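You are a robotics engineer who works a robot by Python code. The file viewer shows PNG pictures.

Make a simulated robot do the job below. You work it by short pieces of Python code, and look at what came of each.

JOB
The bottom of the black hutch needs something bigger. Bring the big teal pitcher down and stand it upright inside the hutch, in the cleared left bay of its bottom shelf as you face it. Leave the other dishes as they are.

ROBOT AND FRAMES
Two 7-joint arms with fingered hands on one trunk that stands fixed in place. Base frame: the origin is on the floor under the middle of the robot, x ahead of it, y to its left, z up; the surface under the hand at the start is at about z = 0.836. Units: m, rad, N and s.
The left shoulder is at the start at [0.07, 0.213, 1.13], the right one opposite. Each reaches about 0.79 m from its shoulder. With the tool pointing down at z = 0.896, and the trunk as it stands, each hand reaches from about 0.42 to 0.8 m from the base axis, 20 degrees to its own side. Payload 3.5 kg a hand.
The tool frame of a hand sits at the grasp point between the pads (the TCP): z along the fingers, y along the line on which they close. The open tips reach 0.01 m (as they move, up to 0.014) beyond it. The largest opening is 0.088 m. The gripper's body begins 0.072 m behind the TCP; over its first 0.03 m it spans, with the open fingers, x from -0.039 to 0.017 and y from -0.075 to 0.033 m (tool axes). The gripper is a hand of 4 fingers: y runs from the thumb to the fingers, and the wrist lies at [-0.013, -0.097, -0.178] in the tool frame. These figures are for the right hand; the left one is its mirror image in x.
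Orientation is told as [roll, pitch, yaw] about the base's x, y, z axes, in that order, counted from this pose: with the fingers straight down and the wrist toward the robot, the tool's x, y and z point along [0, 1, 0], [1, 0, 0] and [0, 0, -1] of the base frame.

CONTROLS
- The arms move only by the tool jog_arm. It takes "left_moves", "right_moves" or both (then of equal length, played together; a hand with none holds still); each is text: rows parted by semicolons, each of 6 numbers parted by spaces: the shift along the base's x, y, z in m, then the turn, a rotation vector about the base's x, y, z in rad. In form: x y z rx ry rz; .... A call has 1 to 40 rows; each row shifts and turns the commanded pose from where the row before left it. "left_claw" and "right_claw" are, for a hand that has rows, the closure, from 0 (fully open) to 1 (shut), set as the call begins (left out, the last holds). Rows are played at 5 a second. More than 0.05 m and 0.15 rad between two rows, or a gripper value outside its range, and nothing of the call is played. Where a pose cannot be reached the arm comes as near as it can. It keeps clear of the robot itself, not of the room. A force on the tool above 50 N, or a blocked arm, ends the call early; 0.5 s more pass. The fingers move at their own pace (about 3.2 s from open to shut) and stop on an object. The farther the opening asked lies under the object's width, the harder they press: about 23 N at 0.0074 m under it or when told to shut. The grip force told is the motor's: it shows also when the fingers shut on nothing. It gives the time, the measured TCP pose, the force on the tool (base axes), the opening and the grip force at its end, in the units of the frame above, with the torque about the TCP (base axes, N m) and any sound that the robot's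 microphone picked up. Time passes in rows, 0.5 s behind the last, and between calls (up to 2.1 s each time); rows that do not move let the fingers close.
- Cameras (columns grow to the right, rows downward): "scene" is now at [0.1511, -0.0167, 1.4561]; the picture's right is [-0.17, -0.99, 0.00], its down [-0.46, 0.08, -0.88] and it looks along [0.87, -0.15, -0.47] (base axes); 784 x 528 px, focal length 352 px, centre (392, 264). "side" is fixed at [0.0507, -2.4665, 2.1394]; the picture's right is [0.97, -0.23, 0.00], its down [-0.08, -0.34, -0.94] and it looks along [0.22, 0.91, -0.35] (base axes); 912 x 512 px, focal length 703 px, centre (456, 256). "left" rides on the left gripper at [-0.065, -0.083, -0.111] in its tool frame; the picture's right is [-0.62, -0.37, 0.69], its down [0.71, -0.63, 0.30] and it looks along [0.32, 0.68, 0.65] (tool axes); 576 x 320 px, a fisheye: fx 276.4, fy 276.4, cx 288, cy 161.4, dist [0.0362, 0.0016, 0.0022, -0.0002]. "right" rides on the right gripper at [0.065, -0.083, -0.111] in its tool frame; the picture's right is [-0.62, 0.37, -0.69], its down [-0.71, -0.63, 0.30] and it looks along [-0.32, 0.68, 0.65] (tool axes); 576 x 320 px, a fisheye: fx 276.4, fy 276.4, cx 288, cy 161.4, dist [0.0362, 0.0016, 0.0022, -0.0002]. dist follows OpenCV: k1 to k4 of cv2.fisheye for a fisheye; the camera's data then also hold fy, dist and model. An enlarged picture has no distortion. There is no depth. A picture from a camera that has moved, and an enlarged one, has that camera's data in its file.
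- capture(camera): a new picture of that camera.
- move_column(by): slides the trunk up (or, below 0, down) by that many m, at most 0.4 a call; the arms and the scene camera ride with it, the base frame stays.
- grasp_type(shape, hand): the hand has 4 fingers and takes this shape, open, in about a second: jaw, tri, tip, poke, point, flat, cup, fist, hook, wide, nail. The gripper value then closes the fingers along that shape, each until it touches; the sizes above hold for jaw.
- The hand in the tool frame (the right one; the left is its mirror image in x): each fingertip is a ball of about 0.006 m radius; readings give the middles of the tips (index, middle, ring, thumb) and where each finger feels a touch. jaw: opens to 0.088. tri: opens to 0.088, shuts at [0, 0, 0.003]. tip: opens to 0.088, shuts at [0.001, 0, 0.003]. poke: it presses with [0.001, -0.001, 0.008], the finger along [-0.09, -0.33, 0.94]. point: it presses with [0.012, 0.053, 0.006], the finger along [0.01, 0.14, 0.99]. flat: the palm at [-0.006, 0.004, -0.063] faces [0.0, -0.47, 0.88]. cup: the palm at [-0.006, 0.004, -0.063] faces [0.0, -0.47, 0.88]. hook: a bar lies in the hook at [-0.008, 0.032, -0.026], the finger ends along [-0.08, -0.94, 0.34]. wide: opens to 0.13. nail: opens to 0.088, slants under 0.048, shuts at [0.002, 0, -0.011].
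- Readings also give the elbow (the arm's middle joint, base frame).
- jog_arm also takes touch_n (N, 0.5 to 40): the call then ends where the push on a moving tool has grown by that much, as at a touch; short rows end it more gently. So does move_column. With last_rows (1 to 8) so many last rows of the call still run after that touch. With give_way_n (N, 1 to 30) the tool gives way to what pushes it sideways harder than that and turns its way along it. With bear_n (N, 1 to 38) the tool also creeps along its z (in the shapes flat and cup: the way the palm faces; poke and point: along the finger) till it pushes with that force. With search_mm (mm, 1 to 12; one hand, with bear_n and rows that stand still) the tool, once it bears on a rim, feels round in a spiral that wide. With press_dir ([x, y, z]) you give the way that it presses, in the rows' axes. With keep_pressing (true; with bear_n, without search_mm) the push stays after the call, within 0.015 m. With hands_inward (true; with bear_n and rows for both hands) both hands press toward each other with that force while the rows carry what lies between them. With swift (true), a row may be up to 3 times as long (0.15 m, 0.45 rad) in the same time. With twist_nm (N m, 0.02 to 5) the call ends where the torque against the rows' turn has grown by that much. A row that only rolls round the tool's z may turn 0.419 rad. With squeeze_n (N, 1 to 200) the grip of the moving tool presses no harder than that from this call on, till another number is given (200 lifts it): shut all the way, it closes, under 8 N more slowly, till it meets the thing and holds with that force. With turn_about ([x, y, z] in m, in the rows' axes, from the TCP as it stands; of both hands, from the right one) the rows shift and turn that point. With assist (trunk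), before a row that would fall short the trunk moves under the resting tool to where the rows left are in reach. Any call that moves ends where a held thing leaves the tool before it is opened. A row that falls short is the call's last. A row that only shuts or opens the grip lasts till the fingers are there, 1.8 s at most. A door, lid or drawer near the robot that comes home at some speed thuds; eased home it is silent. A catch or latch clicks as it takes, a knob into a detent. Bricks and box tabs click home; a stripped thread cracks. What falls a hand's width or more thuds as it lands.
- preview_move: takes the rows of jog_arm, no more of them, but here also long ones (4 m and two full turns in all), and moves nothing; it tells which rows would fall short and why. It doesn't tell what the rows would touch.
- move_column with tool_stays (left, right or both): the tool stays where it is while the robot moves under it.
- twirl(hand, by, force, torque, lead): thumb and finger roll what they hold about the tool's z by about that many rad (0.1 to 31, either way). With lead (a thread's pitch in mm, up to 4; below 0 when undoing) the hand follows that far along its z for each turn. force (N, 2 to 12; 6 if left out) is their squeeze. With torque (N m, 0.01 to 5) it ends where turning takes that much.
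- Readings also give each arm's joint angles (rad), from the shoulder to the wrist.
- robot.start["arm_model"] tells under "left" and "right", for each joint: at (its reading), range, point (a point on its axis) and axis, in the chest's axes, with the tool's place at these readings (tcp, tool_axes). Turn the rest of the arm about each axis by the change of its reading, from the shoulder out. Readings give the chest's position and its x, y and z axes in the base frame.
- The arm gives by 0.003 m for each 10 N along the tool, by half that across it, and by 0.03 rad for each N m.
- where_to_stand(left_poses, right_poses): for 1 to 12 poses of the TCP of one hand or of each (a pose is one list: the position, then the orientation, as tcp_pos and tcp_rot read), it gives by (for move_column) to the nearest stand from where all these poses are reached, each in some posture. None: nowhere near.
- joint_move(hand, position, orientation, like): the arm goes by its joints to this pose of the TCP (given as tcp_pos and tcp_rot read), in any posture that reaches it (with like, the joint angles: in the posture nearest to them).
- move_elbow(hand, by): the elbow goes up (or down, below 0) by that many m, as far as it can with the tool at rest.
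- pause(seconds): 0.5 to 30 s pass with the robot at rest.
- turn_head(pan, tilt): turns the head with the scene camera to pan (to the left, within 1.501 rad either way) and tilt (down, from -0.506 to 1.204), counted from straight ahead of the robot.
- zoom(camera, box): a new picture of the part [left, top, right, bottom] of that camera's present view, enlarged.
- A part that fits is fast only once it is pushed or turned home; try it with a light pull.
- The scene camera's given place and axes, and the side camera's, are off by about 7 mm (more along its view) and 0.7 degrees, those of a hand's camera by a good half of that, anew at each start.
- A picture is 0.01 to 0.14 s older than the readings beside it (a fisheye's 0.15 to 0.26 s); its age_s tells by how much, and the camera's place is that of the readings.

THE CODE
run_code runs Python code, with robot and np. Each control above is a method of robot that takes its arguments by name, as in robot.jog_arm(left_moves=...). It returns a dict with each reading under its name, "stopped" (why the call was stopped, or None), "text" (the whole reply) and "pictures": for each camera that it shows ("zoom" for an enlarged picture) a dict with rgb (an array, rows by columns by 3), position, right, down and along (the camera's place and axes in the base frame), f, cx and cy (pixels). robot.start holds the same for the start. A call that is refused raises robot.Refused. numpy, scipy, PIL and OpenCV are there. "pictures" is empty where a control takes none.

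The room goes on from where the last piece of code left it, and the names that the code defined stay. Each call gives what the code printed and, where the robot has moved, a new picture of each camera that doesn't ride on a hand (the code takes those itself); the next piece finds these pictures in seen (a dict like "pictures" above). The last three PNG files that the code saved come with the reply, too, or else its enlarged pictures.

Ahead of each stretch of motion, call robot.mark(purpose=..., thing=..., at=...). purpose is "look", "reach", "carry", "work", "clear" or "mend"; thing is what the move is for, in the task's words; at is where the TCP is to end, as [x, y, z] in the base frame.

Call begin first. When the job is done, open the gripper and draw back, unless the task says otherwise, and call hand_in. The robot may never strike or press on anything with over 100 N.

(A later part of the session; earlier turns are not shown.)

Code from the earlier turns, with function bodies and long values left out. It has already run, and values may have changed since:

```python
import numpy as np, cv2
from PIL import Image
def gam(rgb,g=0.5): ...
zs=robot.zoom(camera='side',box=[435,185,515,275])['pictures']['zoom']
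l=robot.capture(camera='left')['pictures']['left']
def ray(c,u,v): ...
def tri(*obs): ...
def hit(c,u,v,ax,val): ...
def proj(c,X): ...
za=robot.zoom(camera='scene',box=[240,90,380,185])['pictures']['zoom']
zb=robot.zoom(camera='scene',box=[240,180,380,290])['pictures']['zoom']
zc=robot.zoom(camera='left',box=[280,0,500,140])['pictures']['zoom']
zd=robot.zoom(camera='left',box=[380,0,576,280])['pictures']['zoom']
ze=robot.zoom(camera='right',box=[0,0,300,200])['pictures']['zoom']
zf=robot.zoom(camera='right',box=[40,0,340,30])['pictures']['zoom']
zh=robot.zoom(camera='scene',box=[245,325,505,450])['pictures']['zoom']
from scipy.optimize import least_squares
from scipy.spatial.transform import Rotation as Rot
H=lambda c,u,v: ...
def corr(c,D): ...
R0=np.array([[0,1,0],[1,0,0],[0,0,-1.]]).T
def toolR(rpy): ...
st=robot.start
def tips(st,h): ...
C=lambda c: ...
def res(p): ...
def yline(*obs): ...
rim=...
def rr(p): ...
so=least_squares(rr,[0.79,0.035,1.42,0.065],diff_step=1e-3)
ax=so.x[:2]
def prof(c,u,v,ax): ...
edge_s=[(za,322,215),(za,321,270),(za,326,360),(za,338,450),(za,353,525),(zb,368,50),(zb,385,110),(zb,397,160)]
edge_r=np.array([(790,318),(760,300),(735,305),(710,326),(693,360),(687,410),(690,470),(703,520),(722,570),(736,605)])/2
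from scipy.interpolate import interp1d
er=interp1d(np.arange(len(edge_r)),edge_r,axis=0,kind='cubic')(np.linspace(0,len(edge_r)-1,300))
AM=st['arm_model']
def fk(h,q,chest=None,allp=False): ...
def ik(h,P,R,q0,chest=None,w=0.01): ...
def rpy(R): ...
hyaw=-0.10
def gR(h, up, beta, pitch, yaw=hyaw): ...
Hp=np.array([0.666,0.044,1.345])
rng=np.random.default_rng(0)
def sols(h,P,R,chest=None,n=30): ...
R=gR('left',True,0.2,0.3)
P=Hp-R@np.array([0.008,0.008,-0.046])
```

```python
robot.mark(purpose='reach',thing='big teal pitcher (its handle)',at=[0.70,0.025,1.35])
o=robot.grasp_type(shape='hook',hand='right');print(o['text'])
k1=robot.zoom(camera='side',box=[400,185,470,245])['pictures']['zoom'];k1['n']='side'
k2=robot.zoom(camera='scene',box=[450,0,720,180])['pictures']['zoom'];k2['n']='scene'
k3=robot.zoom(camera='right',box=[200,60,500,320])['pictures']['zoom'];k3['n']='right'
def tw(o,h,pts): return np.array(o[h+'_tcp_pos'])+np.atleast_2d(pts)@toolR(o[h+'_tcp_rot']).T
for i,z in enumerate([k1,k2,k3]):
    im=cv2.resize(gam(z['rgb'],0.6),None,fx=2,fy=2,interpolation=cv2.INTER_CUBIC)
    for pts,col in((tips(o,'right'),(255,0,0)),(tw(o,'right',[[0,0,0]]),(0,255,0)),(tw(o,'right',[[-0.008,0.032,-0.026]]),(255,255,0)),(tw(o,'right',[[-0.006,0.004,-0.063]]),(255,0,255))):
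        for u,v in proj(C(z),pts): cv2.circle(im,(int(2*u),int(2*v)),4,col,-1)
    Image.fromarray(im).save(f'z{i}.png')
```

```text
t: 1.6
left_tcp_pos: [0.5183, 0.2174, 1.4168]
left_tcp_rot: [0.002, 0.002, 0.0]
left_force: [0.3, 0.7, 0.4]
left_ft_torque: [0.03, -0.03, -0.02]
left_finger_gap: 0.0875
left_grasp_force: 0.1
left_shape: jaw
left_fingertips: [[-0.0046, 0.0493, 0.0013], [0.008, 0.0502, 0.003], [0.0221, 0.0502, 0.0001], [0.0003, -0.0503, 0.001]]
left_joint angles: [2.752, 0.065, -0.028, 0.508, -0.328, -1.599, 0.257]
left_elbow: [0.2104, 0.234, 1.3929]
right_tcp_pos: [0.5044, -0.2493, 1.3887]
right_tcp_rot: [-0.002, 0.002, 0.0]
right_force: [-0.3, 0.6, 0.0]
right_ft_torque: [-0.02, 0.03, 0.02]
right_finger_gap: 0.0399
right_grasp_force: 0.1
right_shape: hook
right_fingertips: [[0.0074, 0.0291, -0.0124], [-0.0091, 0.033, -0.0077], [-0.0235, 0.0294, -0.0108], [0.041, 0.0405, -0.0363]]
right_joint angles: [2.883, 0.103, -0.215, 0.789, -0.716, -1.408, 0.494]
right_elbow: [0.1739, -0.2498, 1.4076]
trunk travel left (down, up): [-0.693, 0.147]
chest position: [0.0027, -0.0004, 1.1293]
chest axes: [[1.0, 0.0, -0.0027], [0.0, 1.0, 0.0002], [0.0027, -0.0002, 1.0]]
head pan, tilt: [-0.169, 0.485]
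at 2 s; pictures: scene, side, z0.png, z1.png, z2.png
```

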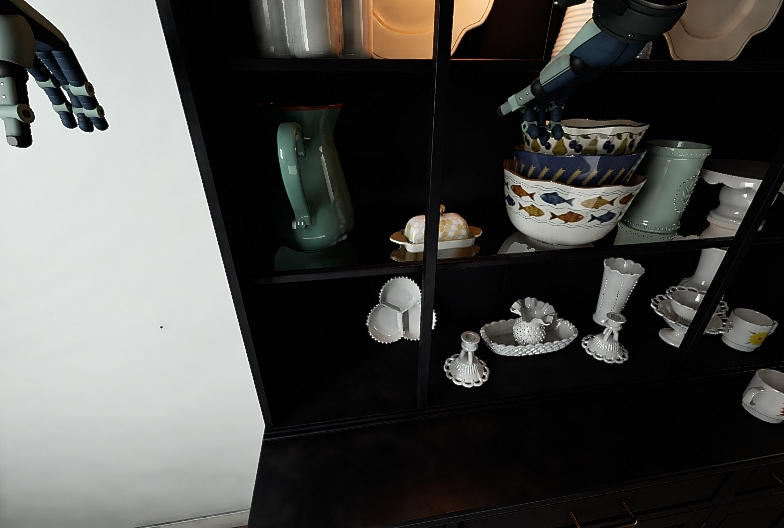

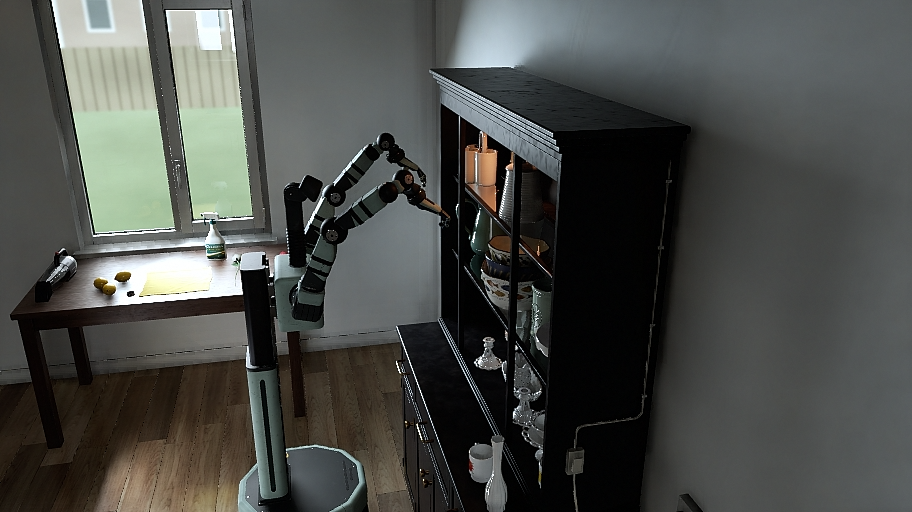

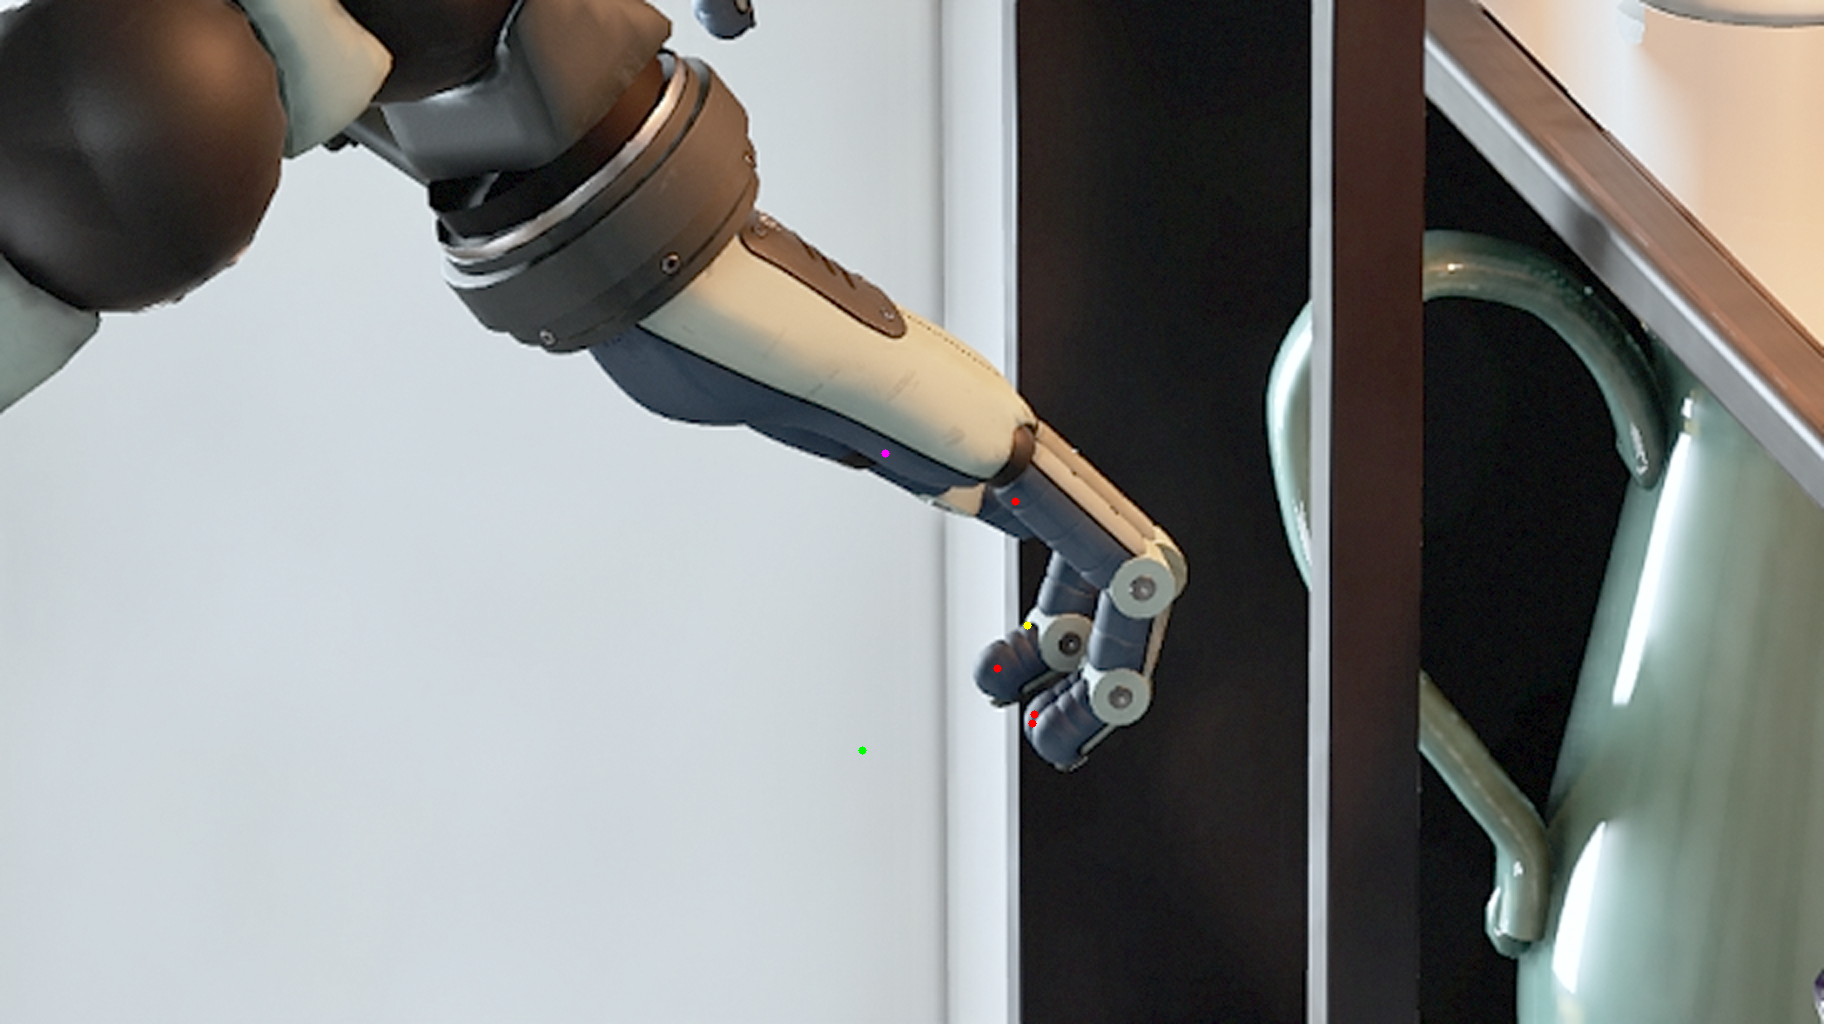

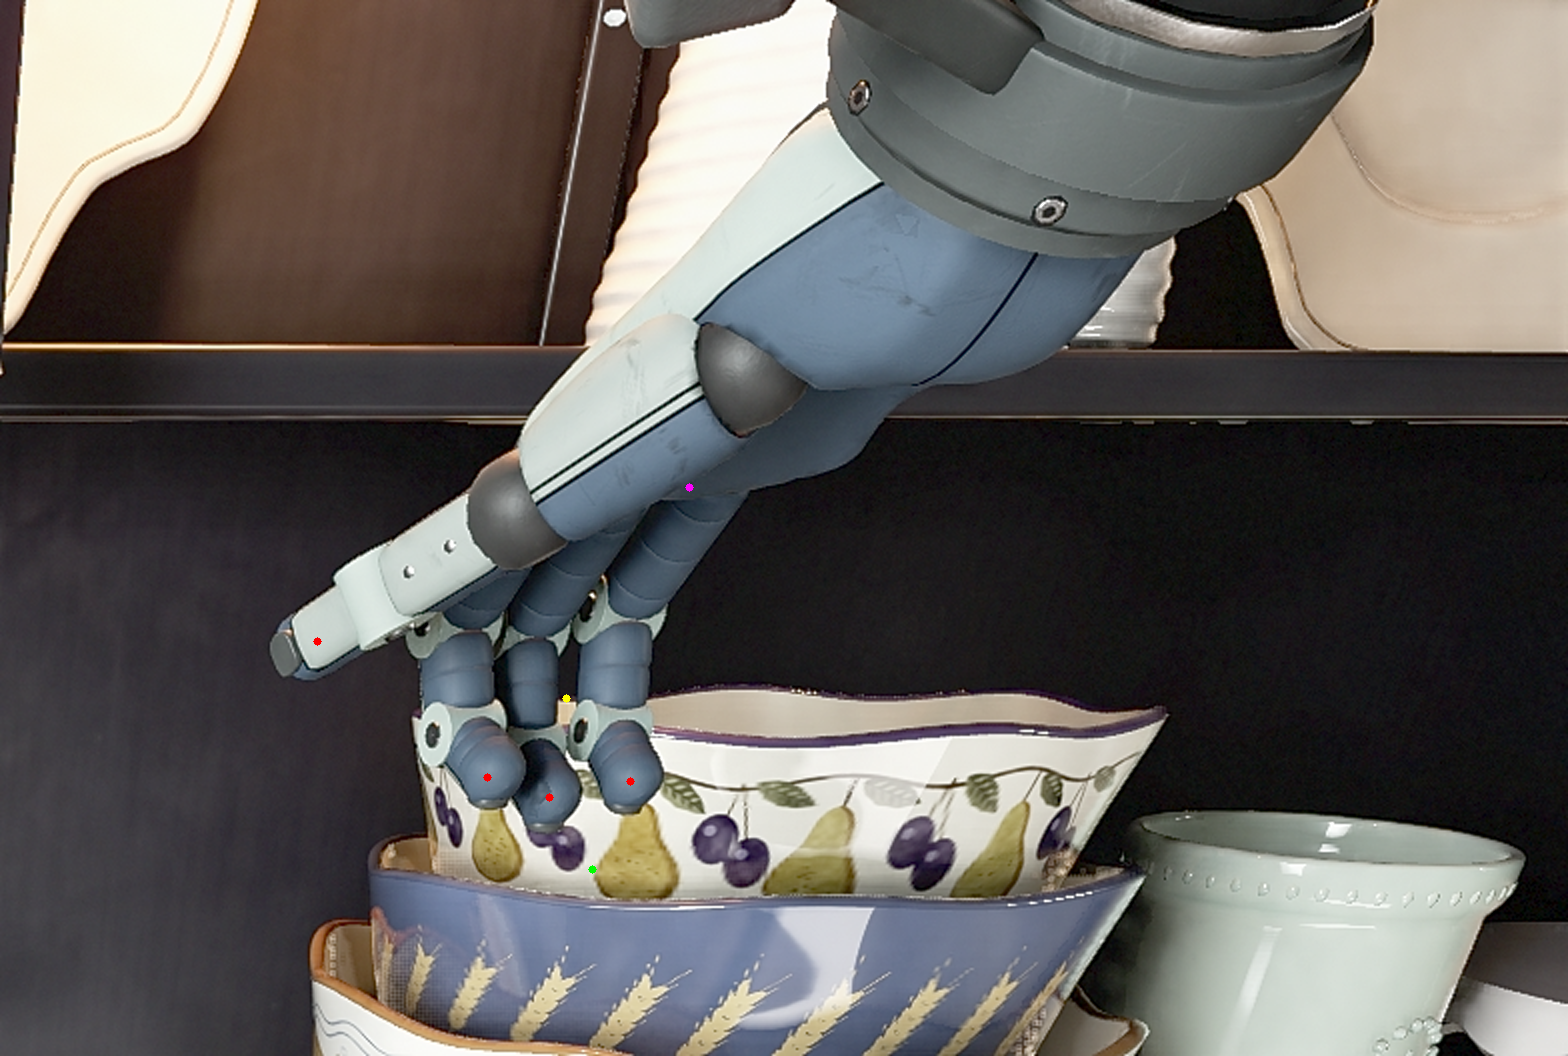

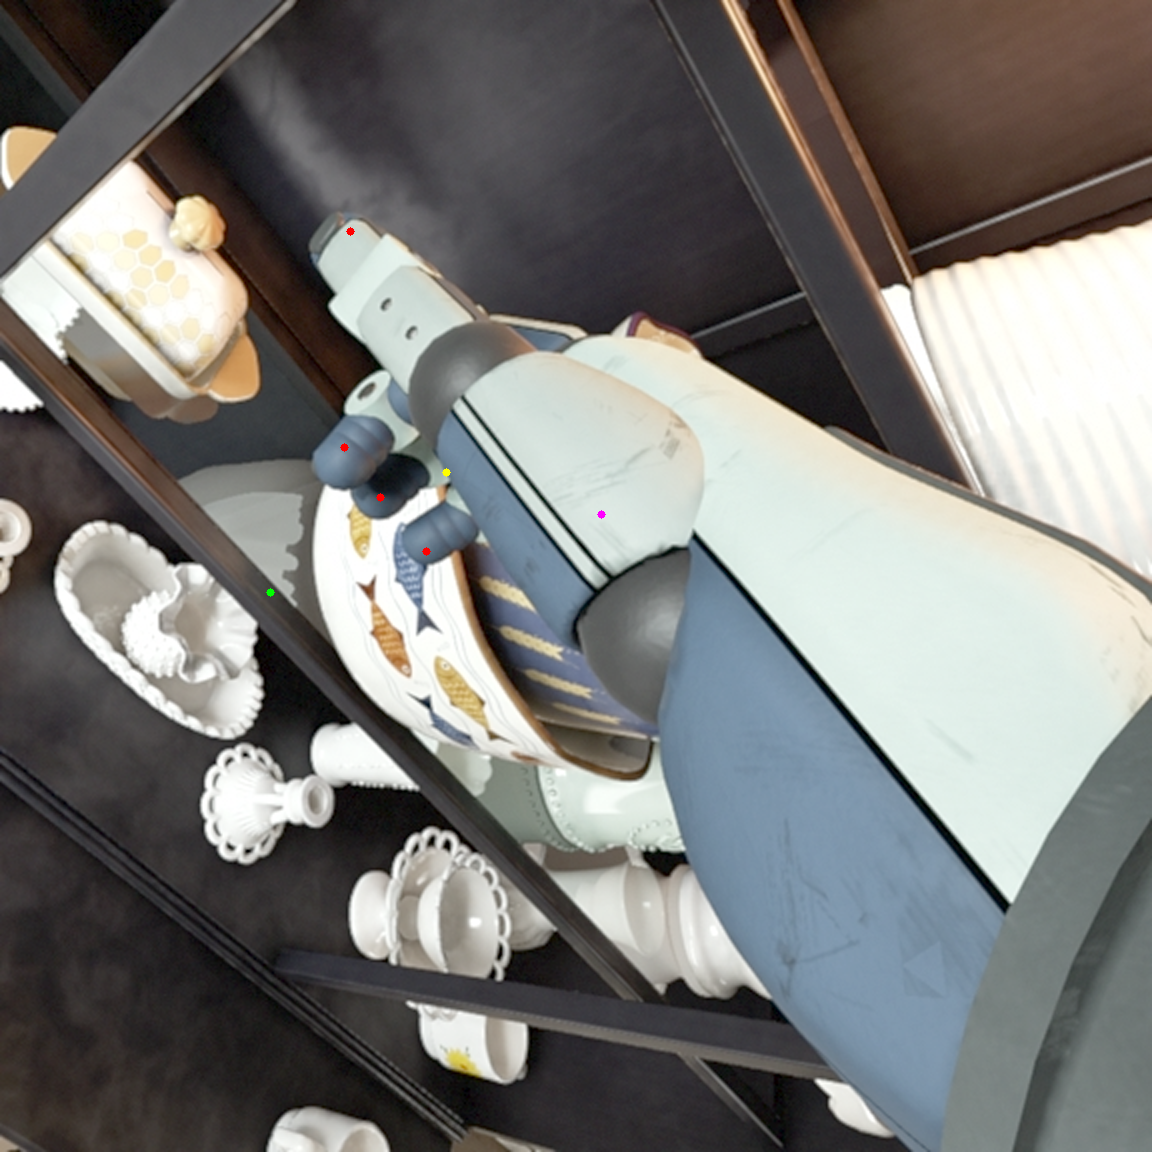

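```python
oh=o
def tl(X,o=oh,h='right'): return ((np.array(X)-np.array(o[h+'_tcp_pos']))@toolR(o[h+'_tcp_rot'])).round(4)
def un(p): return np.round([(p[1]-0.004)*0.882+(p[2]+0.063)*0.471,-(p[1]-0.004)*0.471+(p[2]+0.063)*0.882],4)
for n,a,b in [('th cmc',(750,378),(650,632)),('th mcp',(515,510),(478,390)),('th ip',(375,595),(392,290)),('th tip',(305,645),(347,245)),('idx tip',(490,770),(345,455)),('ring tip',(630,775),(428,545))]:
    X,e=tri(H(C(k2),*a),H(C(k3),*b));print(n,tl(X),un(tl(X)),e)
for n,a,x in [('mcp',(1005,450),-0.030),('pip',(1143,588),-0.034),('dip',(1121,696),-0.032),('tip',(1055,730),-0.0235),('palm edge1',(985,480),-0.036),('palm edge2',(860,425),-0.039),('palm edge3',(640,325),-0.039),('palm sil1',(940,492),-0.03),('palm sil2',(800,445),-0.03),('heel',(700,422),-0.025),('idx dip',(1068,643),0.001)]:
    X=hit(C(k1),a[0]/2,a[1]/2,1,-0.2493+x);print(n,tl(X),un(tl(X)))
for t in oh['right_fingertips']:print(un(t))
k4=robot.zoom(camera='left',box=[440,0,576,200])['pictures']['zoom'];k4['n']='left'
print(proj(C(l),tips(oh,'right')))
Image.fromarray(gam(k4['rgb'],0.7)).save('z0.png')
```

```text
th cmc [ 0.0107 -0.0332 -0.0795] [-0.0406  0.003 ] [0.0015, 0.0015]
th mcp [ 0.0226  0.0049 -0.0595] [0.0024 0.0027] [0.0024, 0.0024]
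th ip [ 0.0336  0.0293 -0.044 ] [0.0313 0.0048] [0.0025, 0.0025]
th tip [ 0.0408  0.0417 -0.0347] [0.0466 0.0072] [0.002, 0.002]
idx tip [ 0.0081  0.0262 -0.0141] [0.0426 0.0327] [0.0006, 0.0006]
ring tip [-0.0228  0.0298 -0.012 ] [0.0468 0.0328] [0.0005, 0.0005]
mcp [-0.0301  0.023  -0.0694] [ 0.0137 -0.0146]
pip [-0.0341  0.0496 -0.0405] [ 0.0508 -0.0016]
dip [-0.032   0.0456 -0.018 ] [0.0579 0.0201]
tip [-0.0235  0.0341 -0.0091] [0.0519 0.0334]
palm edge1 [-0.0361  0.0177 -0.0655] [ 0.0109 -0.0087]
palm edge2 [-0.0392 -0.0076 -0.0792] [-0.0179 -0.0088]
palm edge3 [-0.0392 -0.0504 -0.1022] [-0.0664 -0.009 ]
palm sil1 [-0.0301  0.01   -0.0618] [ 0.0059 -0.0018]
palm sil2 [-0.0301 -0.0176 -0.0733] [-0.0239  0.0011]
heel [-0.0252 -0.0364 -0.0778] [-0.0426  0.006 ]
idx dip [ 0.001   0.0423 -0.0189] [0.0546 0.0209]
[0.046  0.0328]
[0.0516 0.0351]
[0.047  0.0341]
[0.0448 0.0064]
[[ 608.18156646 -171.98110055]
 [ 608.45696045 -172.65944925]
 [ 614.08505695 -179.15667919]
 [ 584.35142555 -186.2923884 ]]
at 2 s; pictures: z0.png
```

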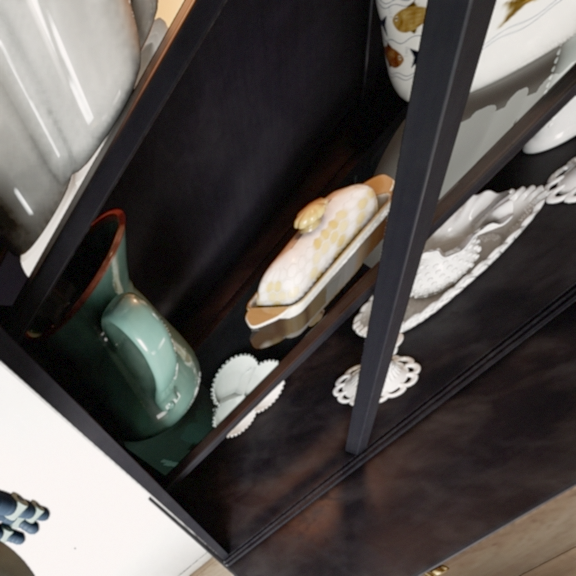

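```python
def tp(x,u,n): return np.array([x,0.004+0.882*u-0.471*n,-0.063+0.471*u+0.882*n])
Rg=gR('right',False,-0.40,0.15)
print(Rg.round(3),'palm normal',Rg@np.array([0,-0.471,0.882]))
Hc=np.array([0.659,0.0448,1.344])
Pg=Hc-Rg@tp(-0.022,0.006,0.001);print('Pg',Pg,rpy(Rg),'wrist',Pg+Rg@np.array([-0.013,-0.097,-0.178]),'cam',Pg+Rg@np.array([0.065,-0.083,-0.111]))
def rows(poses):
    out=[]
    for (p0,r0),(p1,r1) in zip(poses[:-1],poses[1:]):
        out.append(np.r_[p1-p0,Rot.from_matrix(r1@r0.T).as_rotvec()])
    return np.array(out)
def txt(a): return '; '.join(' '.join(f'{v:.5f}' for v in r_) for r_ in a)
def cur(o,h='right'): return np.array(o[h+'_tcp_pos']),toolR(o[h+'_tcp_rot'])
def slerp(Ra,Rb,t): return Rot.from_rotvec(Rot.from_matrix(Rb@Ra.T).as_rotvec()*t).as_matrix()@Ra
def ease(n,k=3):
    w=np.minimum(1,np.minimum(np.arange(1,n+1),np.arange(n,0,-1))/k);return np.r_[0,np.cumsum(w)/w.sum()]
rad=np.array([np.cos(hyaw),np.sin(hyaw),0])
Ppre=Pg-0.05*rad
P0,Rs=cur(oh)
ctl=[P0,P0+[-0.01,0.12,-0.015],Ppre-0.12*rad+[0,-0.005,0],Ppre]
bez=lambda c,t:(1-t)**3*c[0]+3*t*(1-t)**2*c[1]+3*t*t*(1-t)*c[2]+t**3*c[3]
path=[(bez(ctl,t),slerp(Rs,Rg,np.interp(t,[0,0.75,0.92,1],[0,0.9,1,1]))) for t in ease(22)]
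A=rows(path);print(np.linalg.norm(A[:,:3],axis=1).max(),np.linalg.norm(A[:,3:],axis=1).max())
hp=np.array([[0.007,0.029,-0.006],[-0.01,0.062,-0.04],[-0.01,0.055,-0.015],[0.047,0.045,-0.034],[0.08,-0.083,-0.111],[-0.013,-0.097,-0.178]])
q=np.array(oh['right_joint angles'])
for p,R in path[::2]:
    W=p+hp@R.T;q,e=ik('right',p,R,q);print(p.round(3),'maxx',W[W[:,0].argmax()].round(3),q.round(2),round(e,3))
rest=[path[-1],(Pg,Rg),(Pg+[0,0,0.02],Rg),(Pg+[-0.25,0,0.02],Rg),(Pg+[-0.25,0,-0.29],Rg),(Pg+[-0.025,-0.01,-0.29],Rg),(Pg+[-0.025,-0.01,-0.31],Rg)]
for p,R in rest:
    q,e=ik('right',p,R,q);print(p.round(3),q.round(2),round(e,3),fk('right',q,allp=True)[2][3:6].round(3).tolist())
print(robot.preview_move(right_moves=txt(np.vstack([A,rows(rest)])))['text'])
```

```text
[[ 0.149 -0.291  0.945]
 [-0.015  0.955  0.297]
 [-0.989 -0.058  0.138]] palm normal [ 0.97067099 -0.18819836  0.14880927]
Pg [0.72087326 0.05363182 1.33092141] [-1.70911222  0.05822685  1.86676191] wrist [ 0.57896557 -0.09158592  1.32492004] cam [ 0.6498052  -0.05951196  1.25620317]
0.021834154666934166 0.14265423616892348
[ 0.504 -0.249  1.389] maxx [ 0.566 -0.259  1.429] [ 2.86  0.11 -0.2   0.76 -0.7  -1.42  0.49] 0.0
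[ 0.503 -0.231  1.386] maxx [ 0.562 -0.233  1.432] [ 2.94 -0.   -0.35  0.91 -0.86 -1.2   0.5 ] 0.0
[ 0.504 -0.191  1.38 ] maxx [ 0.554 -0.183  1.41 ] [ 2.94 -0.32 -0.83  1.1  -1.25 -0.63  0.52] 0.0
[ 0.509 -0.15   1.373] maxx [ 0.55  -0.129  1.409] [ 2.94 -0.37 -0.81  1.13 -1.24 -0.47  0.32] 0.253
[ 0.518 -0.108  1.366] maxx [ 0.548 -0.076  1.404] [ 2.94 -0.37 -0.7   1.16 -1.17 -0.34  0.07] 0.5
[ 0.531 -0.067  1.358] maxx [ 0.548 -0.026  1.396] [ 2.94 -0.37 -0.58  1.29 -1.1  -0.11 -0.31] 0.634
[ 0.548 -0.029  1.35 ] maxx [0.551 0.018 1.384] [ 2.94 -0.37 -0.43  1.51 -1.03  0.24 -0.8 ] 0.576
[0.569 0.004 1.344] maxx [0.563 0.033 1.345] [ 2.94 -0.37 -0.25  1.63 -0.93  0.46 -1.17] 0.308
[0.593 0.03  1.338] maxx [0.583 0.059 1.333] [ 2.9  -0.37 -0.17  1.61 -0.91  0.52 -1.44] 0.0
[0.622 0.049 1.334] maxx [0.61  0.076 1.326] [ 2.74 -0.35 -0.2   1.41 -0.97  0.52 -1.55] 0.0
[0.654 0.058 1.331] maxx [0.641 0.084 1.322] [ 2.57 -0.31 -0.24  1.17 -0.99  0.47 -1.59] 0.0
[0.671 0.059 1.331] maxx [0.658 0.084 1.321] [ 2.5  -0.29 -0.24  1.06 -0.96  0.43 -1.56] 0.0
[0.671 0.059 1.331] [ 2.5  -0.29 -0.24  1.06 -0.96  0.43 -1.56] 0.0 [[0.263, -0.136, 1.341], [0.487, -0.139, 1.349], [0.529, -0.086, 1.324]]
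[0.721 0.054 1.331] [ 2.23 -0.19 -0.23  0.57 -0.88  0.25 -1.43] 0.0 [[0.317, -0.164, 1.286], [0.534, -0.147, 1.336], [0.579, -0.091, 1.324]]
[0.721 0.054 1.351] [ 2.18 -0.16 -0.21  0.4  -0.87  0.15 -1.36] 0.0 [[0.325, -0.171, 1.274], [0.534, -0.148, 1.349], [0.579, -0.091, 1.344]]
[0.471 0.054 1.351] [ 2.94 -0.32 -0.21  1.82 -1.44  0.58 -2.04] 0.472 [[0.155, -0.125, 1.4], [0.366, -0.176, 1.346], [0.384, -0.112, 1.317]]
[0.471 0.054 1.041] [ 2.33 -0.24  0.09  2.19 -1.44  0.86 -2.97] 0.341 [[0.297, -0.14, 1.305], [0.355, -0.148, 1.089], [0.339, -0.079, 1.073]]
[0.696 0.044 1.041] [ 1.88 -0.06  0.1   1.1  -1.04  0.49 -2.41] 0.0 [[0.359, -0.193, 1.192], [0.534, -0.168, 1.056], [0.554, -0.101, 1.035]]
[0.696 0.044 1.021] [ 1.82 -0.06  0.09  1.06 -1.06  0.5  -2.43] 0.0 [[0.362, -0.192, 1.175], [0.535, -0.168, 1.036], [0.554, -0.101, 1.015]]
right hand would fall short: row 26, 27 (row 26: joint 5, 7 at its end (1 is at the shoulder); short by 0.099 m and 0.0 rad; another posture of the arm reaches the last pose; with assist the robot looks for a place from which the rows are in reach)
right fingertips at the last pose, as now bent (base frame): [[0.673, 0.066, 1.01], [0.675, 0.072, 1.026], [0.67, 0.068, 1.041], [0.653, 0.07, 0.973]]
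at 2 s; pictures: scene, side
```

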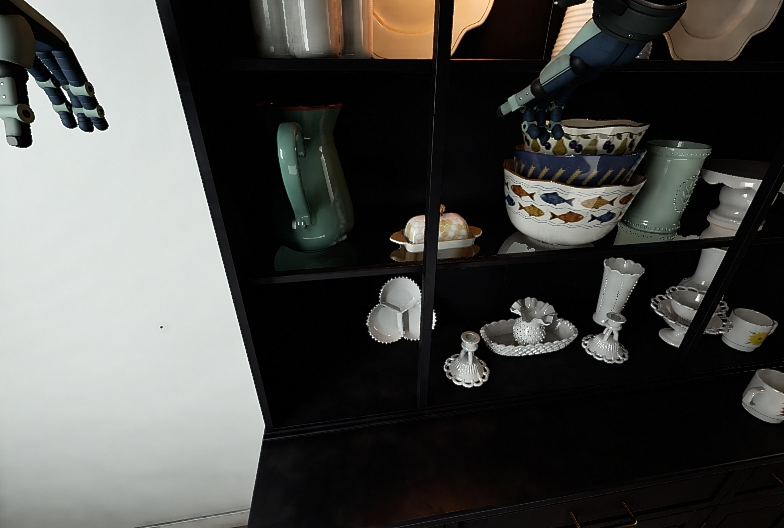

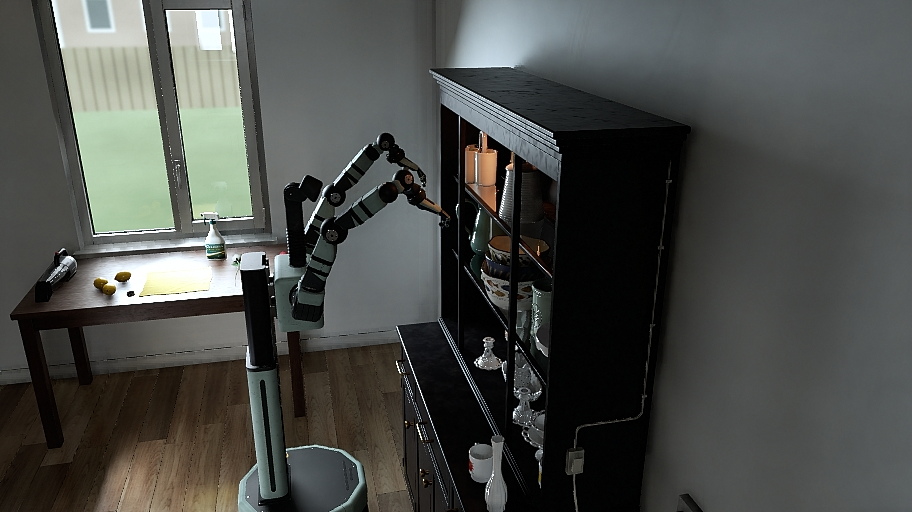

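```python
for d in([-0.12,0,0],[0,0,0],[-0.25,0,0.02],[-0.25,0,-0.14],[-0.25,0,-0.29],[-0.03,0,-0.31]):
    print(d)
    for m,q,e in sols('right',Pg+d,Rg,n=24): print('   ',round(m,2),q.round(2),e.round(2))
```

```text
[-0.12, 0, 0]
    0.28 [ 2.68  0.14  0.44  1.56 -0.61  0.2  -2.16] [ 0.22 -0.24  1.38]
    0.03 [ 2.75 -0.37 -0.25  1.47 -1.09  0.55 -1.68] [ 0.2  -0.11  1.38]
    0.37 [ 2.6   0.27  0.65  1.58 -0.44  0.14 -2.3 ] [ 0.24 -0.27  1.37]
    0.47 [ 2.42  0.43  1.01  1.6  -0.17  0.09 -2.53] [ 0.27 -0.31  1.33]
    0.41 [ 2.35  0.46  1.12  1.6  -0.09  0.08 -2.6 ] [ 0.27 -0.32  1.31]
    0.15 [ 2.06  0.52  1.59  1.59  0.22  0.09 -2.85] [ 0.31 -0.33  1.26]
    0.03 [1.58 0.32 2.41 1.54 0.76 0.28 2.97] [ 0.36 -0.29  1.15]
    0.03 [1.58 0.32 2.41 1.54 0.76 0.28 2.97] [ 0.36 -0.29  1.15]
    0.04 [1.57 0.31 2.43 1.54 0.77 0.28 2.96] [ 0.36 -0.29  1.15]
    0.05 [1.56 0.3  2.45 1.53 0.79 0.29 2.95] [ 0.36 -0.28  1.15]
    0.03 [1.52 0.25 2.54 1.52 0.84 0.33 2.9 ] [ 0.36 -0.27  1.14]
    0.03 [1.52 0.25 2.54 1.52 0.84 0.33 2.9 ] [ 0.36 -0.27  1.14]
[0, 0, 0]
    0.37 [ 2.23 -0.03  0.34  0.7  -0.71 -0.08 -1.9 ] [ 0.32 -0.19  1.29]
    0.24 [ 2.23 -0.17 -0.14  0.59 -0.87  0.19 -1.5 ] [ 0.32 -0.17  1.29]
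    0.5 [ 2.18  0.1   0.78  0.81 -0.45 -0.24 -2.29] [ 0.32 -0.22  1.28]
    0.03 [ 2.21 -0.37 -0.83  0.59 -0.86  0.67 -0.97] [ 0.31 -0.13  1.28]
    0.03 [ 2.21 -0.37 -0.83  0.59 -0.86  0.67 -0.97] [ 0.31 -0.13  1.28]
    0.53 [ 2.16  0.13  0.88  0.82 -0.37 -0.27 -2.39] [ 0.33 -0.23  1.28]
    0.53 [ 2.16  0.13  0.89  0.83 -0.37 -0.27 -2.39] [ 0.33 -0.23  1.28]
    0.12 [ 2.    0.21  1.43  0.87  0.05 -0.32 -2.88] [ 0.34 -0.25  1.25]
    0.03 [ 1.97  0.21  1.53  0.86  0.13 -0.31 -2.97] [ 0.34 -0.25  1.24]
    0.03 [ 1.85  0.18  1.92  0.81  0.41 -0.25  2.97] [ 0.35 -0.24  1.22]
    0.03 [ 1.85  0.18  1.92  0.81  0.41 -0.25  2.97] [ 0.35 -0.24  1.22]
    0.03 [ 1.85  0.18  1.92  0.81  0.41 -0.25  2.97] [ 0.35 -0.24  1.22]
    0.08 [ 1.83  0.17  1.97  0.8   0.45 -0.24  2.92] [ 0.35 -0.24  1.22]
    0.12 [ 1.82  0.16  2.02  0.79  0.48 -0.23  2.88] [ 0.35 -0.23  1.22]
    0.27 [ 1.76  0.1   2.29  0.73  0.65 -0.13  2.64] [ 0.36 -0.22  1.2 ]
    0.15 [ 1.74  0.07  2.42  0.7   0.71 -0.08  2.53] [ 0.36 -0.21  1.2 ]
    0.03 [ 1.72  0.04  2.54  0.66  0.76 -0.02  2.43] [ 0.36 -0.21  1.2 ]
    0.03 [ 1.63 -0.37 -2.44  0.66  0.76  0.88  1.34] [ 0.35 -0.12  1.17]
[-0.25, 0, 0.02]
    0.03 [ 2.94  0.42  0.75  2.03 -0.24  0.29 -2.21] [ 0.15 -0.32  1.4 ]
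    0.22 [ 2.74  0.56  1.04  2.04  0.    0.28 -2.33] [ 0.19 -0.35  1.37]
    0.03 [-0.51  2.54 -1.95  2.04  0.12  0.29 -2.38] [ 0.21 -0.36  1.35]
    0.03 [-0.51  2.54 -1.95  2.04  0.12  0.29 -2.38] [ 0.21 -0.36  1.35]
    0.03 [-0.51  2.54 -1.95  2.04  0.12  0.29 -2.38] [ 0.21 -0.36  1.35]
    0.05 [-0.57  2.52 -1.88  2.04  0.17  0.29 -2.4 ] [ 0.21 -0.36  1.34]
    0.39 [ 2.58  0.62  1.26  2.04  0.17  0.29 -2.4 ] [ 0.21 -0.36  1.34]
    0.06 [-0.64  2.5  -1.78  2.03  0.24  0.29 -2.44] [ 0.23 -0.37  1.33]
    0.48 [ 2.33  0.65  1.59  2.03  0.39  0.31 -2.51] [ 0.25 -0.37  1.3 ]
    0.46 [ 2.23  0.65  1.71  2.03  0.47  0.32 -2.55] [ 0.27 -0.37  1.29]
    0.03 [-1.1   2.53 -1.18  2.02  0.64  0.35 -2.63] [ 0.29 -0.36  1.26]
    0.31 [ 1.9   0.55  2.16  2.01  0.78  0.39 -2.69] [ 0.31 -0.35  1.23]
[-0.25, 0, -0.14]
    0.11 [ 2.36  0.55  0.87  2.3  -0.42  0.65 -2.89] [ 0.27 -0.35  1.3 ]
    0.05 [ 2.14  0.66  1.15  2.31 -0.2   0.64 -2.96] [ 0.29 -0.37  1.25]
    0.03 [-1.05  2.46 -1.92  2.31 -0.16  0.64 -2.97] [ 0.29 -0.38  1.24]
    0.03 [-1.05  2.46 -1.92  2.31 -0.16  0.64 -2.97] [ 0.29 -0.38  1.24]
    0.03 [ 2.08  0.68  1.23  2.31 -0.15  0.64 -2.97] [ 0.29 -0.38  1.24]
    0.03 [ 2.08  0.68  1.23  2.31 -0.15  0.64 -2.97] [ 0.29 -0.38  1.24]
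    0.03 [ 2.08  0.68  1.23  2.31 -0.15  0.64 -2.97] [ 0.29 -0.38  1.24]
[-0.25, 0, -0.29]
    0.27 [ 1.77  0.46  0.74  2.24 -1.01  0.59  2.62] [ 0.34 -0.33  1.16]
    0.26 [ 1.58  0.6   1.    2.25 -0.78  0.55  2.56] [ 0.33 -0.36  1.12]
    0.26 [ 1.51  0.63  1.09  2.25 -0.71  0.54  2.54] [ 0.32 -0.37  1.1 ]
    0.25 [ 1.3   0.68  1.36  2.26 -0.52  0.52  2.49] [ 0.31 -0.38  1.06]
    0.25 [ 1.08  0.69  1.63  2.26 -0.34  0.51  2.43] [ 0.29 -0.38  1.02]
    0.25 [ 1.01  0.69  1.71  2.26 -0.28  0.5   2.42] [ 0.28 -0.38  1.  ]
    0.25 [ 0.92  0.68  1.82  2.27 -0.2   0.5   2.39] [ 0.27 -0.38  0.99]
    0.25 [ 0.7   0.6   2.09  2.27 -0.    0.5   2.33] [ 0.25 -0.36  0.94]
    0.25 [0.58 0.53 2.25 2.27 0.13 0.5  2.29] [ 0.23 -0.34  0.92]
    0.25 [0.54 0.5  2.31 2.27 0.19 0.5  2.28] [ 0.22 -0.34  0.91]
    0.03 [0.38 0.34 2.54 2.26 0.41 0.51 2.21] [ 0.2  -0.3   0.88]
    0.03 [0.38 0.34 2.54 2.26 0.41 0.51 2.21] [ 0.2  -0.3   0.88]
[-0.03, 0, -0.31]
    0.27 [ 1.85 -0.14 -0.    1.07 -1.07  0.6  -2.36] [ 0.36 -0.17  1.18]
    0.03 [ 1.85 -0.37 -0.44  1.06 -1.1   0.93 -2.01] [ 0.35 -0.12  1.18]
    0.31 [ 1.84 -0.09  0.08  1.08 -1.05  0.53 -2.42] [ 0.36 -0.18  1.18]
    0.03 [ 1.64  0.26  0.85  1.19 -0.7   0.08 -2.97] [ 0.36 -0.27  1.13]
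    0.03 [ 1.64  0.26  0.85  1.19 -0.7   0.08 -2.97] [ 0.36 -0.27  1.13]
    0.03 [ 1.64  0.26  0.85  1.19 -0.7   0.08 -2.97] [ 0.36 -0.27  1.13]
    0.03 [ 1.42  0.37  1.34  1.25 -0.39 -0.07  2.97] [ 0.35 -0.29  1.08]
    0.03 [ 1.42  0.37  1.34  1.25 -0.39 -0.07  2.97] [ 0.35 -0.29  1.08]
    0.52 [ 1.07  0.34  2.04  1.27  0.11 -0.12  2.49] [ 0.33 -0.29  1.  ]
    0.31 [ 0.98  0.28  2.25  1.26  0.27 -0.09  2.33] [ 0.32 -0.27  0.98]
    0.2 [ 0.93  0.23  2.37  1.25  0.36 -0.07  2.24] [ 0.32 -0.26  0.97]
    0.12 [ 0.9   0.2   2.45  1.25  0.42 -0.06  2.18] [ 0.31 -0.25  0.97]
    0.03 [ 0.88  0.16  2.54  1.24  0.49 -0.03  2.11] [ 0.31 -0.25  0.96]
    0.03 [ 0.88  0.16  2.54  1.24  0.49 -0.03  2.11] [ 0.31 -0.25  0.96]
    0.03 [ 0.88  0.16  2.54  1.24  0.49 -0.03  2.11] [ 0.31 -0.25  0.96]
at 2 s; pictures: none, as the robot has not moved
```

```python
qa=np.array(oh['right_joint angles'])
for back in (0.12,0.09,0.06):
    Pp=Pg-back*rad
    qb,e=ik('right',Pp,Rg,np.array([2.4,0.43,1.0,1.5,-0.17,0.05,-2.5]));print(back,qb.round(3),e)
    for t in np.linspace(0,1,11):
        p,R,pts=fk('right',qa+(qb-qa)*t,allp=True);W=p+hp@R.T
        print('  ',p.round(3),'maxx',W[W[:,0].argmax()].round(3),'wrist',pts[5].round(3))
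# does the arm find its own way out with short rows?
out=[(Pg+np.array([-0.25*t,0,0.02]),Rg) for t in np.linspace(0,1,12)]
print(robot.preview_move(right_moves=txt(rows(path+[(Pg,Rg)]+out)))['text'])
```

```text
0.12 [ 2.413  0.394  1.01   1.575 -0.167  0.101 -2.515] 8.497780907685203e-06
   [ 0.5   -0.25   1.389] maxx [ 0.562 -0.26   1.429] wrist [ 0.403 -0.263  1.567]
   [ 0.532 -0.214  1.361] maxx [ 0.591 -0.202  1.405] wrist [ 0.435 -0.255  1.535]
   [ 0.559 -0.175  1.337] maxx [ 0.608 -0.146  1.386] wrist [ 0.461 -0.243  1.502]
   [ 0.581 -0.135  1.317] maxx [ 0.617 -0.1    1.346] wrist [ 0.481 -0.226  1.469]
   [ 0.599 -0.096  1.303] maxx [ 0.62  -0.053  1.335] wrist [ 0.496 -0.207  1.438]
   [ 0.611 -0.058  1.294] maxx [ 0.619 -0.012  1.329] wrist [ 0.503 -0.185  1.409]
   [ 0.619 -0.023  1.29 ] maxx [0.613 0.024 1.325] wrist [ 0.505 -0.162  1.383]
   [0.622 0.008 1.293] maxx [0.608 0.035 1.298] wrist [ 0.501 -0.139  1.362]
   [0.62  0.034 1.301] maxx [0.604 0.06  1.301] wrist [ 0.491 -0.117  1.345]
   [0.613 0.053 1.314] maxx [0.597 0.079 1.309] wrist [ 0.477 -0.097  1.333]
   [0.601 0.066 1.331] maxx [0.588 0.091 1.321] wrist [ 0.46  -0.079  1.325]
0.09 [ 2.353  0.352  1.003  1.435 -0.198  0.022 -2.525] 9.266757554308806e-06
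   [ 0.5   -0.25   1.389] maxx [ 0.562 -0.26   1.429] wrist [ 0.403 -0.263  1.567]
   [ 0.532 -0.213  1.362] maxx [ 0.592 -0.201  1.406] wrist [ 0.435 -0.253  1.536]
   [ 0.561 -0.175  1.339] maxx [ 0.609 -0.145  1.387] wrist [ 0.462 -0.24   1.504]
   [ 0.585 -0.136  1.32 ] maxx [ 0.62  -0.099  1.347] wrist [ 0.484 -0.223  1.473]
   [ 0.604 -0.096  1.305] maxx [ 0.625 -0.053  1.337] wrist [ 0.5   -0.204  1.442]
   [ 0.619 -0.059  1.296] maxx [ 0.625 -0.012  1.33 ] wrist [ 0.511 -0.184  1.414]
   [ 0.63  -0.024  1.293] maxx [0.623 0.023 1.326] wrist [ 0.516 -0.162  1.388]
   [0.636 0.007 1.295] maxx [0.622 0.033 1.299] wrist [ 0.515 -0.14   1.366]
   [0.639 0.032 1.303] maxx [0.622 0.058 1.303] wrist [ 0.511 -0.119  1.348]
   [0.637 0.051 1.315] maxx [0.621 0.076 1.31 ] wrist [ 0.502 -0.099  1.334]
   [0.631 0.063 1.331] maxx [0.618 0.088 1.321] wrist [ 0.49  -0.082  1.325]
0.06 [ 2.287  0.303  1.002  1.275 -0.225 -0.064 -2.527] 3.1751102787305876e-05
   [ 0.5   -0.25   1.389] maxx [ 0.562 -0.26   1.429] wrist [ 0.403 -0.263  1.567]
   [ 0.533 -0.213  1.364] maxx [ 0.593 -0.2    1.407] wrist [ 0.436 -0.251  1.538]
   [ 0.563 -0.174  1.341] maxx [ 0.611 -0.143  1.389] wrist [ 0.464 -0.236  1.507]
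   [ 0.588 -0.135  1.323] maxx [ 0.623 -0.097  1.349] wrist [ 0.487 -0.219  1.477]
   [ 0.609 -0.095  1.309] maxx [ 0.63  -0.051  1.339] wrist [ 0.505 -0.2    1.448]
   [ 0.627 -0.058  1.3  ] maxx [ 0.632 -0.01   1.332] wrist [ 0.518 -0.18   1.42 ]
   [ 0.641 -0.023  1.297] maxx [0.632 0.025 1.328] wrist [ 0.526 -0.16   1.394]
   [0.651 0.007 1.299] maxx [0.636 0.033 1.302] wrist [ 0.53  -0.139  1.371]
   [0.657 0.031 1.306] maxx [0.641 0.057 1.305] wrist [ 0.53  -0.12   1.352]
   [0.661 0.049 1.317] maxx [0.645 0.075 1.312] wrist [ 0.526 -0.102  1.336]
   [0.661 0.06  1.331] maxx [0.648 0.085 1.321] wrist [ 0.519 -0.085  1.325]
every row is in reach
right fingertips at the last pose, as now bent (base frame): [[0.449, 0.076, 1.34], [0.45, 0.082, 1.356], [0.446, 0.078, 1.371], [0.429, 0.08, 1.303]]
at 2 s; pictures: scene, side
```

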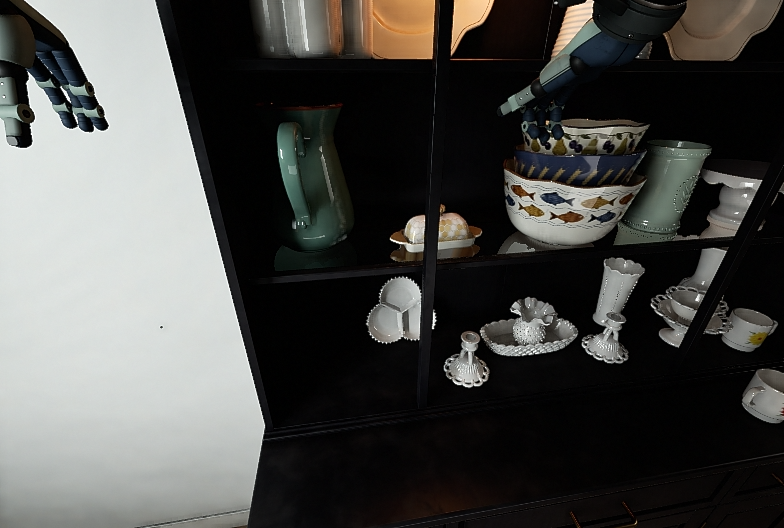

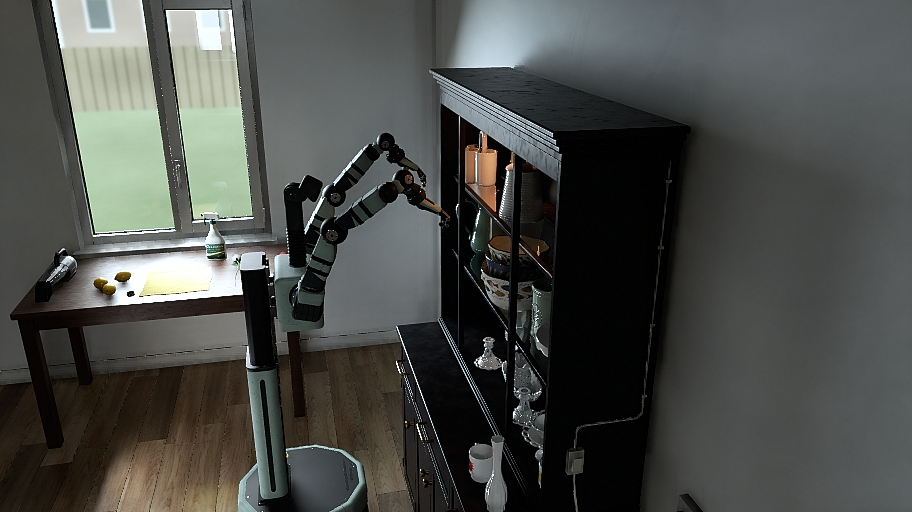

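```python
Ppre=Pg-0.045*rad
qb,e=ik('right',Pg-0.12*rad,Rg,np.array([2.4,0.43,1.0,1.5,-0.17,0.05,-2.5]))
ctl=[P0,P0+[0.04,0.10,-0.09],Ppre-0.13*rad+[0,-0.003,-0.005],Ppre]
path=[(bez(ctl,t),slerp(Rs,Rg,np.interp(t,[0,0.72,0.92,1],[0,0.9,1,1]))) for t in ease(23)]
A=rows(path);print(np.linalg.norm(A[:,:3],axis=1).max(),np.linalg.norm(A[:,3:],axis=1).max())
q=qa.copy()
for i,(p,R) in enumerate(path):
    W=p+hp@R.T;q,e=ik('right',p,R,q);q2,e2=ik('right',p,R,qa+(qb-qa)*min(1,i/18))
    print(p.round(3),'maxx',W[W[:,0].argmax()].round(3),q.round(2),round(e,2),q2.round(2),round(e2,2))
print(robot.preview_move(right_moves=txt(rows(path+[(Pg,Rg)]+out)))['text'])
```

```text
0.02094147135534873 0.1415220596913927
[ 0.504 -0.249  1.389] maxx [ 0.566 -0.259  1.429] [ 2.86  0.11 -0.2   0.76 -0.7  -1.42  0.49] 0.0 [ 2.86  0.11 -0.2   0.76 -0.7  -1.42  0.49] 0.0
[ 0.506 -0.244  1.385] maxx [ 0.567 -0.252  1.426] [ 2.89  0.07 -0.26  0.83 -0.75 -1.33  0.48] 0.0 [ 2.91  0.06 -0.24  0.87 -0.64 -1.32  0.39] 0.0
[ 0.51  -0.234  1.377] maxx [ 0.569 -0.236  1.422] [ 2.94 -0.01 -0.37  0.96 -0.83 -1.15  0.45] 0.0 [ 2.94 -0.01 -0.37  0.96 -0.83 -1.15  0.45] 0.0
[ 0.515 -0.218  1.366] maxx [ 0.569 -0.212  1.417] [ 2.94 -0.17 -0.62  1.07 -1.06 -0.85  0.49] 0.0 [ 2.94 -0.17 -0.62  1.07 -1.06 -0.85  0.49] 0.0
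[ 0.52  -0.2    1.357] maxx [ 0.569 -0.192  1.386] [ 2.94 -0.33 -0.78  1.22 -1.13 -0.6   0.39] 0.0 [ 2.94 -0.33 -0.78  1.22 -1.13 -0.6   0.39] 0.0
[ 0.524 -0.182  1.349] maxx [ 0.57  -0.168  1.382] [ 2.94 -0.37 -0.78  1.27 -1.12 -0.49  0.28] 0.11 [ 2.94 -0.37 -0.78  1.27 -1.12 -0.49  0.28] 0.11
[ 0.529 -0.163  1.342] maxx [ 0.57  -0.143  1.378] [ 2.94 -0.37 -0.73  1.3  -1.09 -0.42  0.15] 0.25 [ 2.94 -0.37 -0.73  1.3  -1.09 -0.42  0.15] 0.25
[ 0.533 -0.143  1.337] maxx [ 0.569 -0.117  1.375] [ 2.94 -0.37 -0.68  1.33 -1.07 -0.34  0.02] 0.37 [ 2.94 -0.37 -0.68  1.33 -1.07 -0.34  0.02] 0.37
[ 0.538 -0.123  1.333] maxx [ 0.568 -0.092  1.371] [ 2.94 -0.37 -0.64  1.37 -1.04 -0.23 -0.13] 0.47 [ 2.94  0.45  0.92  1.71  0.8  -0.09 -1.06] 0.0
[ 0.543 -0.103  1.329] maxx [ 0.566 -0.067  1.368] [ 2.94 -0.37 -0.59  1.43 -1.03 -0.1  -0.31] 0.53 [ 2.94  0.44  0.9   1.78  0.69  0.01 -1.11] 0.0
[ 0.548 -0.083  1.327] maxx [ 0.565 -0.043  1.364] [ 2.94 -0.37 -0.53  1.51 -1.02  0.05 -0.51] 0.56 [ 2.94  0.43  0.86  1.83  0.57  0.1  -1.19] 0.0
[ 0.554 -0.064  1.325] maxx [ 0.564 -0.02   1.361] [ 2.94 -0.37 -0.47  1.6  -1.01  0.22 -0.72] 0.54 [ 2.94  0.4   0.8   1.86  0.43  0.18 -1.28] 0.0
[ 0.56  -0.045  1.324] maxx [0.563 0.002 1.357] [ 2.94 -0.37 -0.39  1.67 -0.99  0.36 -0.92] 0.47 [ 2.94  0.36  0.72  1.87  0.26  0.25 -1.39] 0.0
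[ 0.567 -0.027  1.323] maxx [0.564 0.003 1.327] [ 2.94 -0.37 -0.32  1.71 -0.96  0.46 -1.09] 0.37 [ 2.93  0.3   0.63  1.86  0.07  0.3  -1.5 ] 0.0
[ 0.574 -0.01   1.323] maxx [0.569 0.019 1.325] [ 2.94 -0.37 -0.25  1.72 -0.92  0.51 -1.22] 0.23 [ 2.82  0.36  0.71  1.84  0.02  0.32 -1.74] 0.0
[0.583 0.005 1.324] maxx [0.575 0.034 1.322] [ 2.94 -0.37 -0.19  1.71 -0.89  0.54 -1.34] 0.08 [ 2.71  0.4   0.78  1.8  -0.05  0.31 -1.97] 0.0
[0.592 0.019 1.324] maxx [0.582 0.047 1.32 ] [ 2.89 -0.37 -0.19  1.66 -0.94  0.55 -1.47] 0.0 [ 2.6   0.43  0.85  1.73 -0.12  0.25 -2.19] 0.0
[0.603 0.031 1.325] maxx [0.592 0.059 1.32 ] [ 2.83 -0.37 -0.2   1.58 -0.96  0.55 -1.52] 0.0 [ 2.51  0.43  0.93  1.66 -0.12  0.2  -2.31] 0.0
[0.615 0.041 1.327] maxx [0.603 0.069 1.32 ] [ 2.77 -0.36 -0.21  1.49 -0.97  0.54 -1.55] 0.0 [ 2.41  0.43  1.02  1.59 -0.1   0.14 -2.42] 0.0
[0.628 0.049 1.328] maxx [0.616 0.076 1.32 ] [ 2.7  -0.35 -0.22  1.38 -0.99  0.53 -1.58] 0.0 [ 2.37  0.39  1.01  1.5  -0.15  0.08 -2.47] 0.0
[0.642 0.055 1.329] maxx [0.63  0.081 1.32 ] [ 2.62 -0.33 -0.24  1.26 -1.    0.5  -1.6 ] 0.0 [ 2.33  0.35  1.    1.4  -0.2   0.   -2.52] 0.0
[0.658 0.058 1.33 ] maxx [0.645 0.084 1.321] [ 2.55 -0.31 -0.25  1.14 -0.98  0.47 -1.58] 0.0 [ 2.29  0.31  1.    1.3  -0.22 -0.06 -2.53] 0.0
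[0.67  0.058 1.331] maxx [0.657 0.084 1.321] [ 2.5  -0.29 -0.25  1.06 -0.96  0.44 -1.56] 0.0 [ 2.26  0.29  1.01  1.22 -0.23 -0.09 -2.53] 0.0
[0.676 0.058 1.331] maxx [0.663 0.084 1.321] [ 2.48 -0.28 -0.25  1.02 -0.95  0.42 -1.54] 0.0 [ 2.25  0.28  1.01  1.19 -0.23 -0.11 -2.53] 0.0
every row is in reach
right fingertips at the last pose, as now bent (base frame): [[0.449, 0.076, 1.34], [0.45, 0.082, 1.356], [0.446, 0.078, 1.371], [0.429, 0.08, 1.302]]
at 2 s; pictures: scene, side
```

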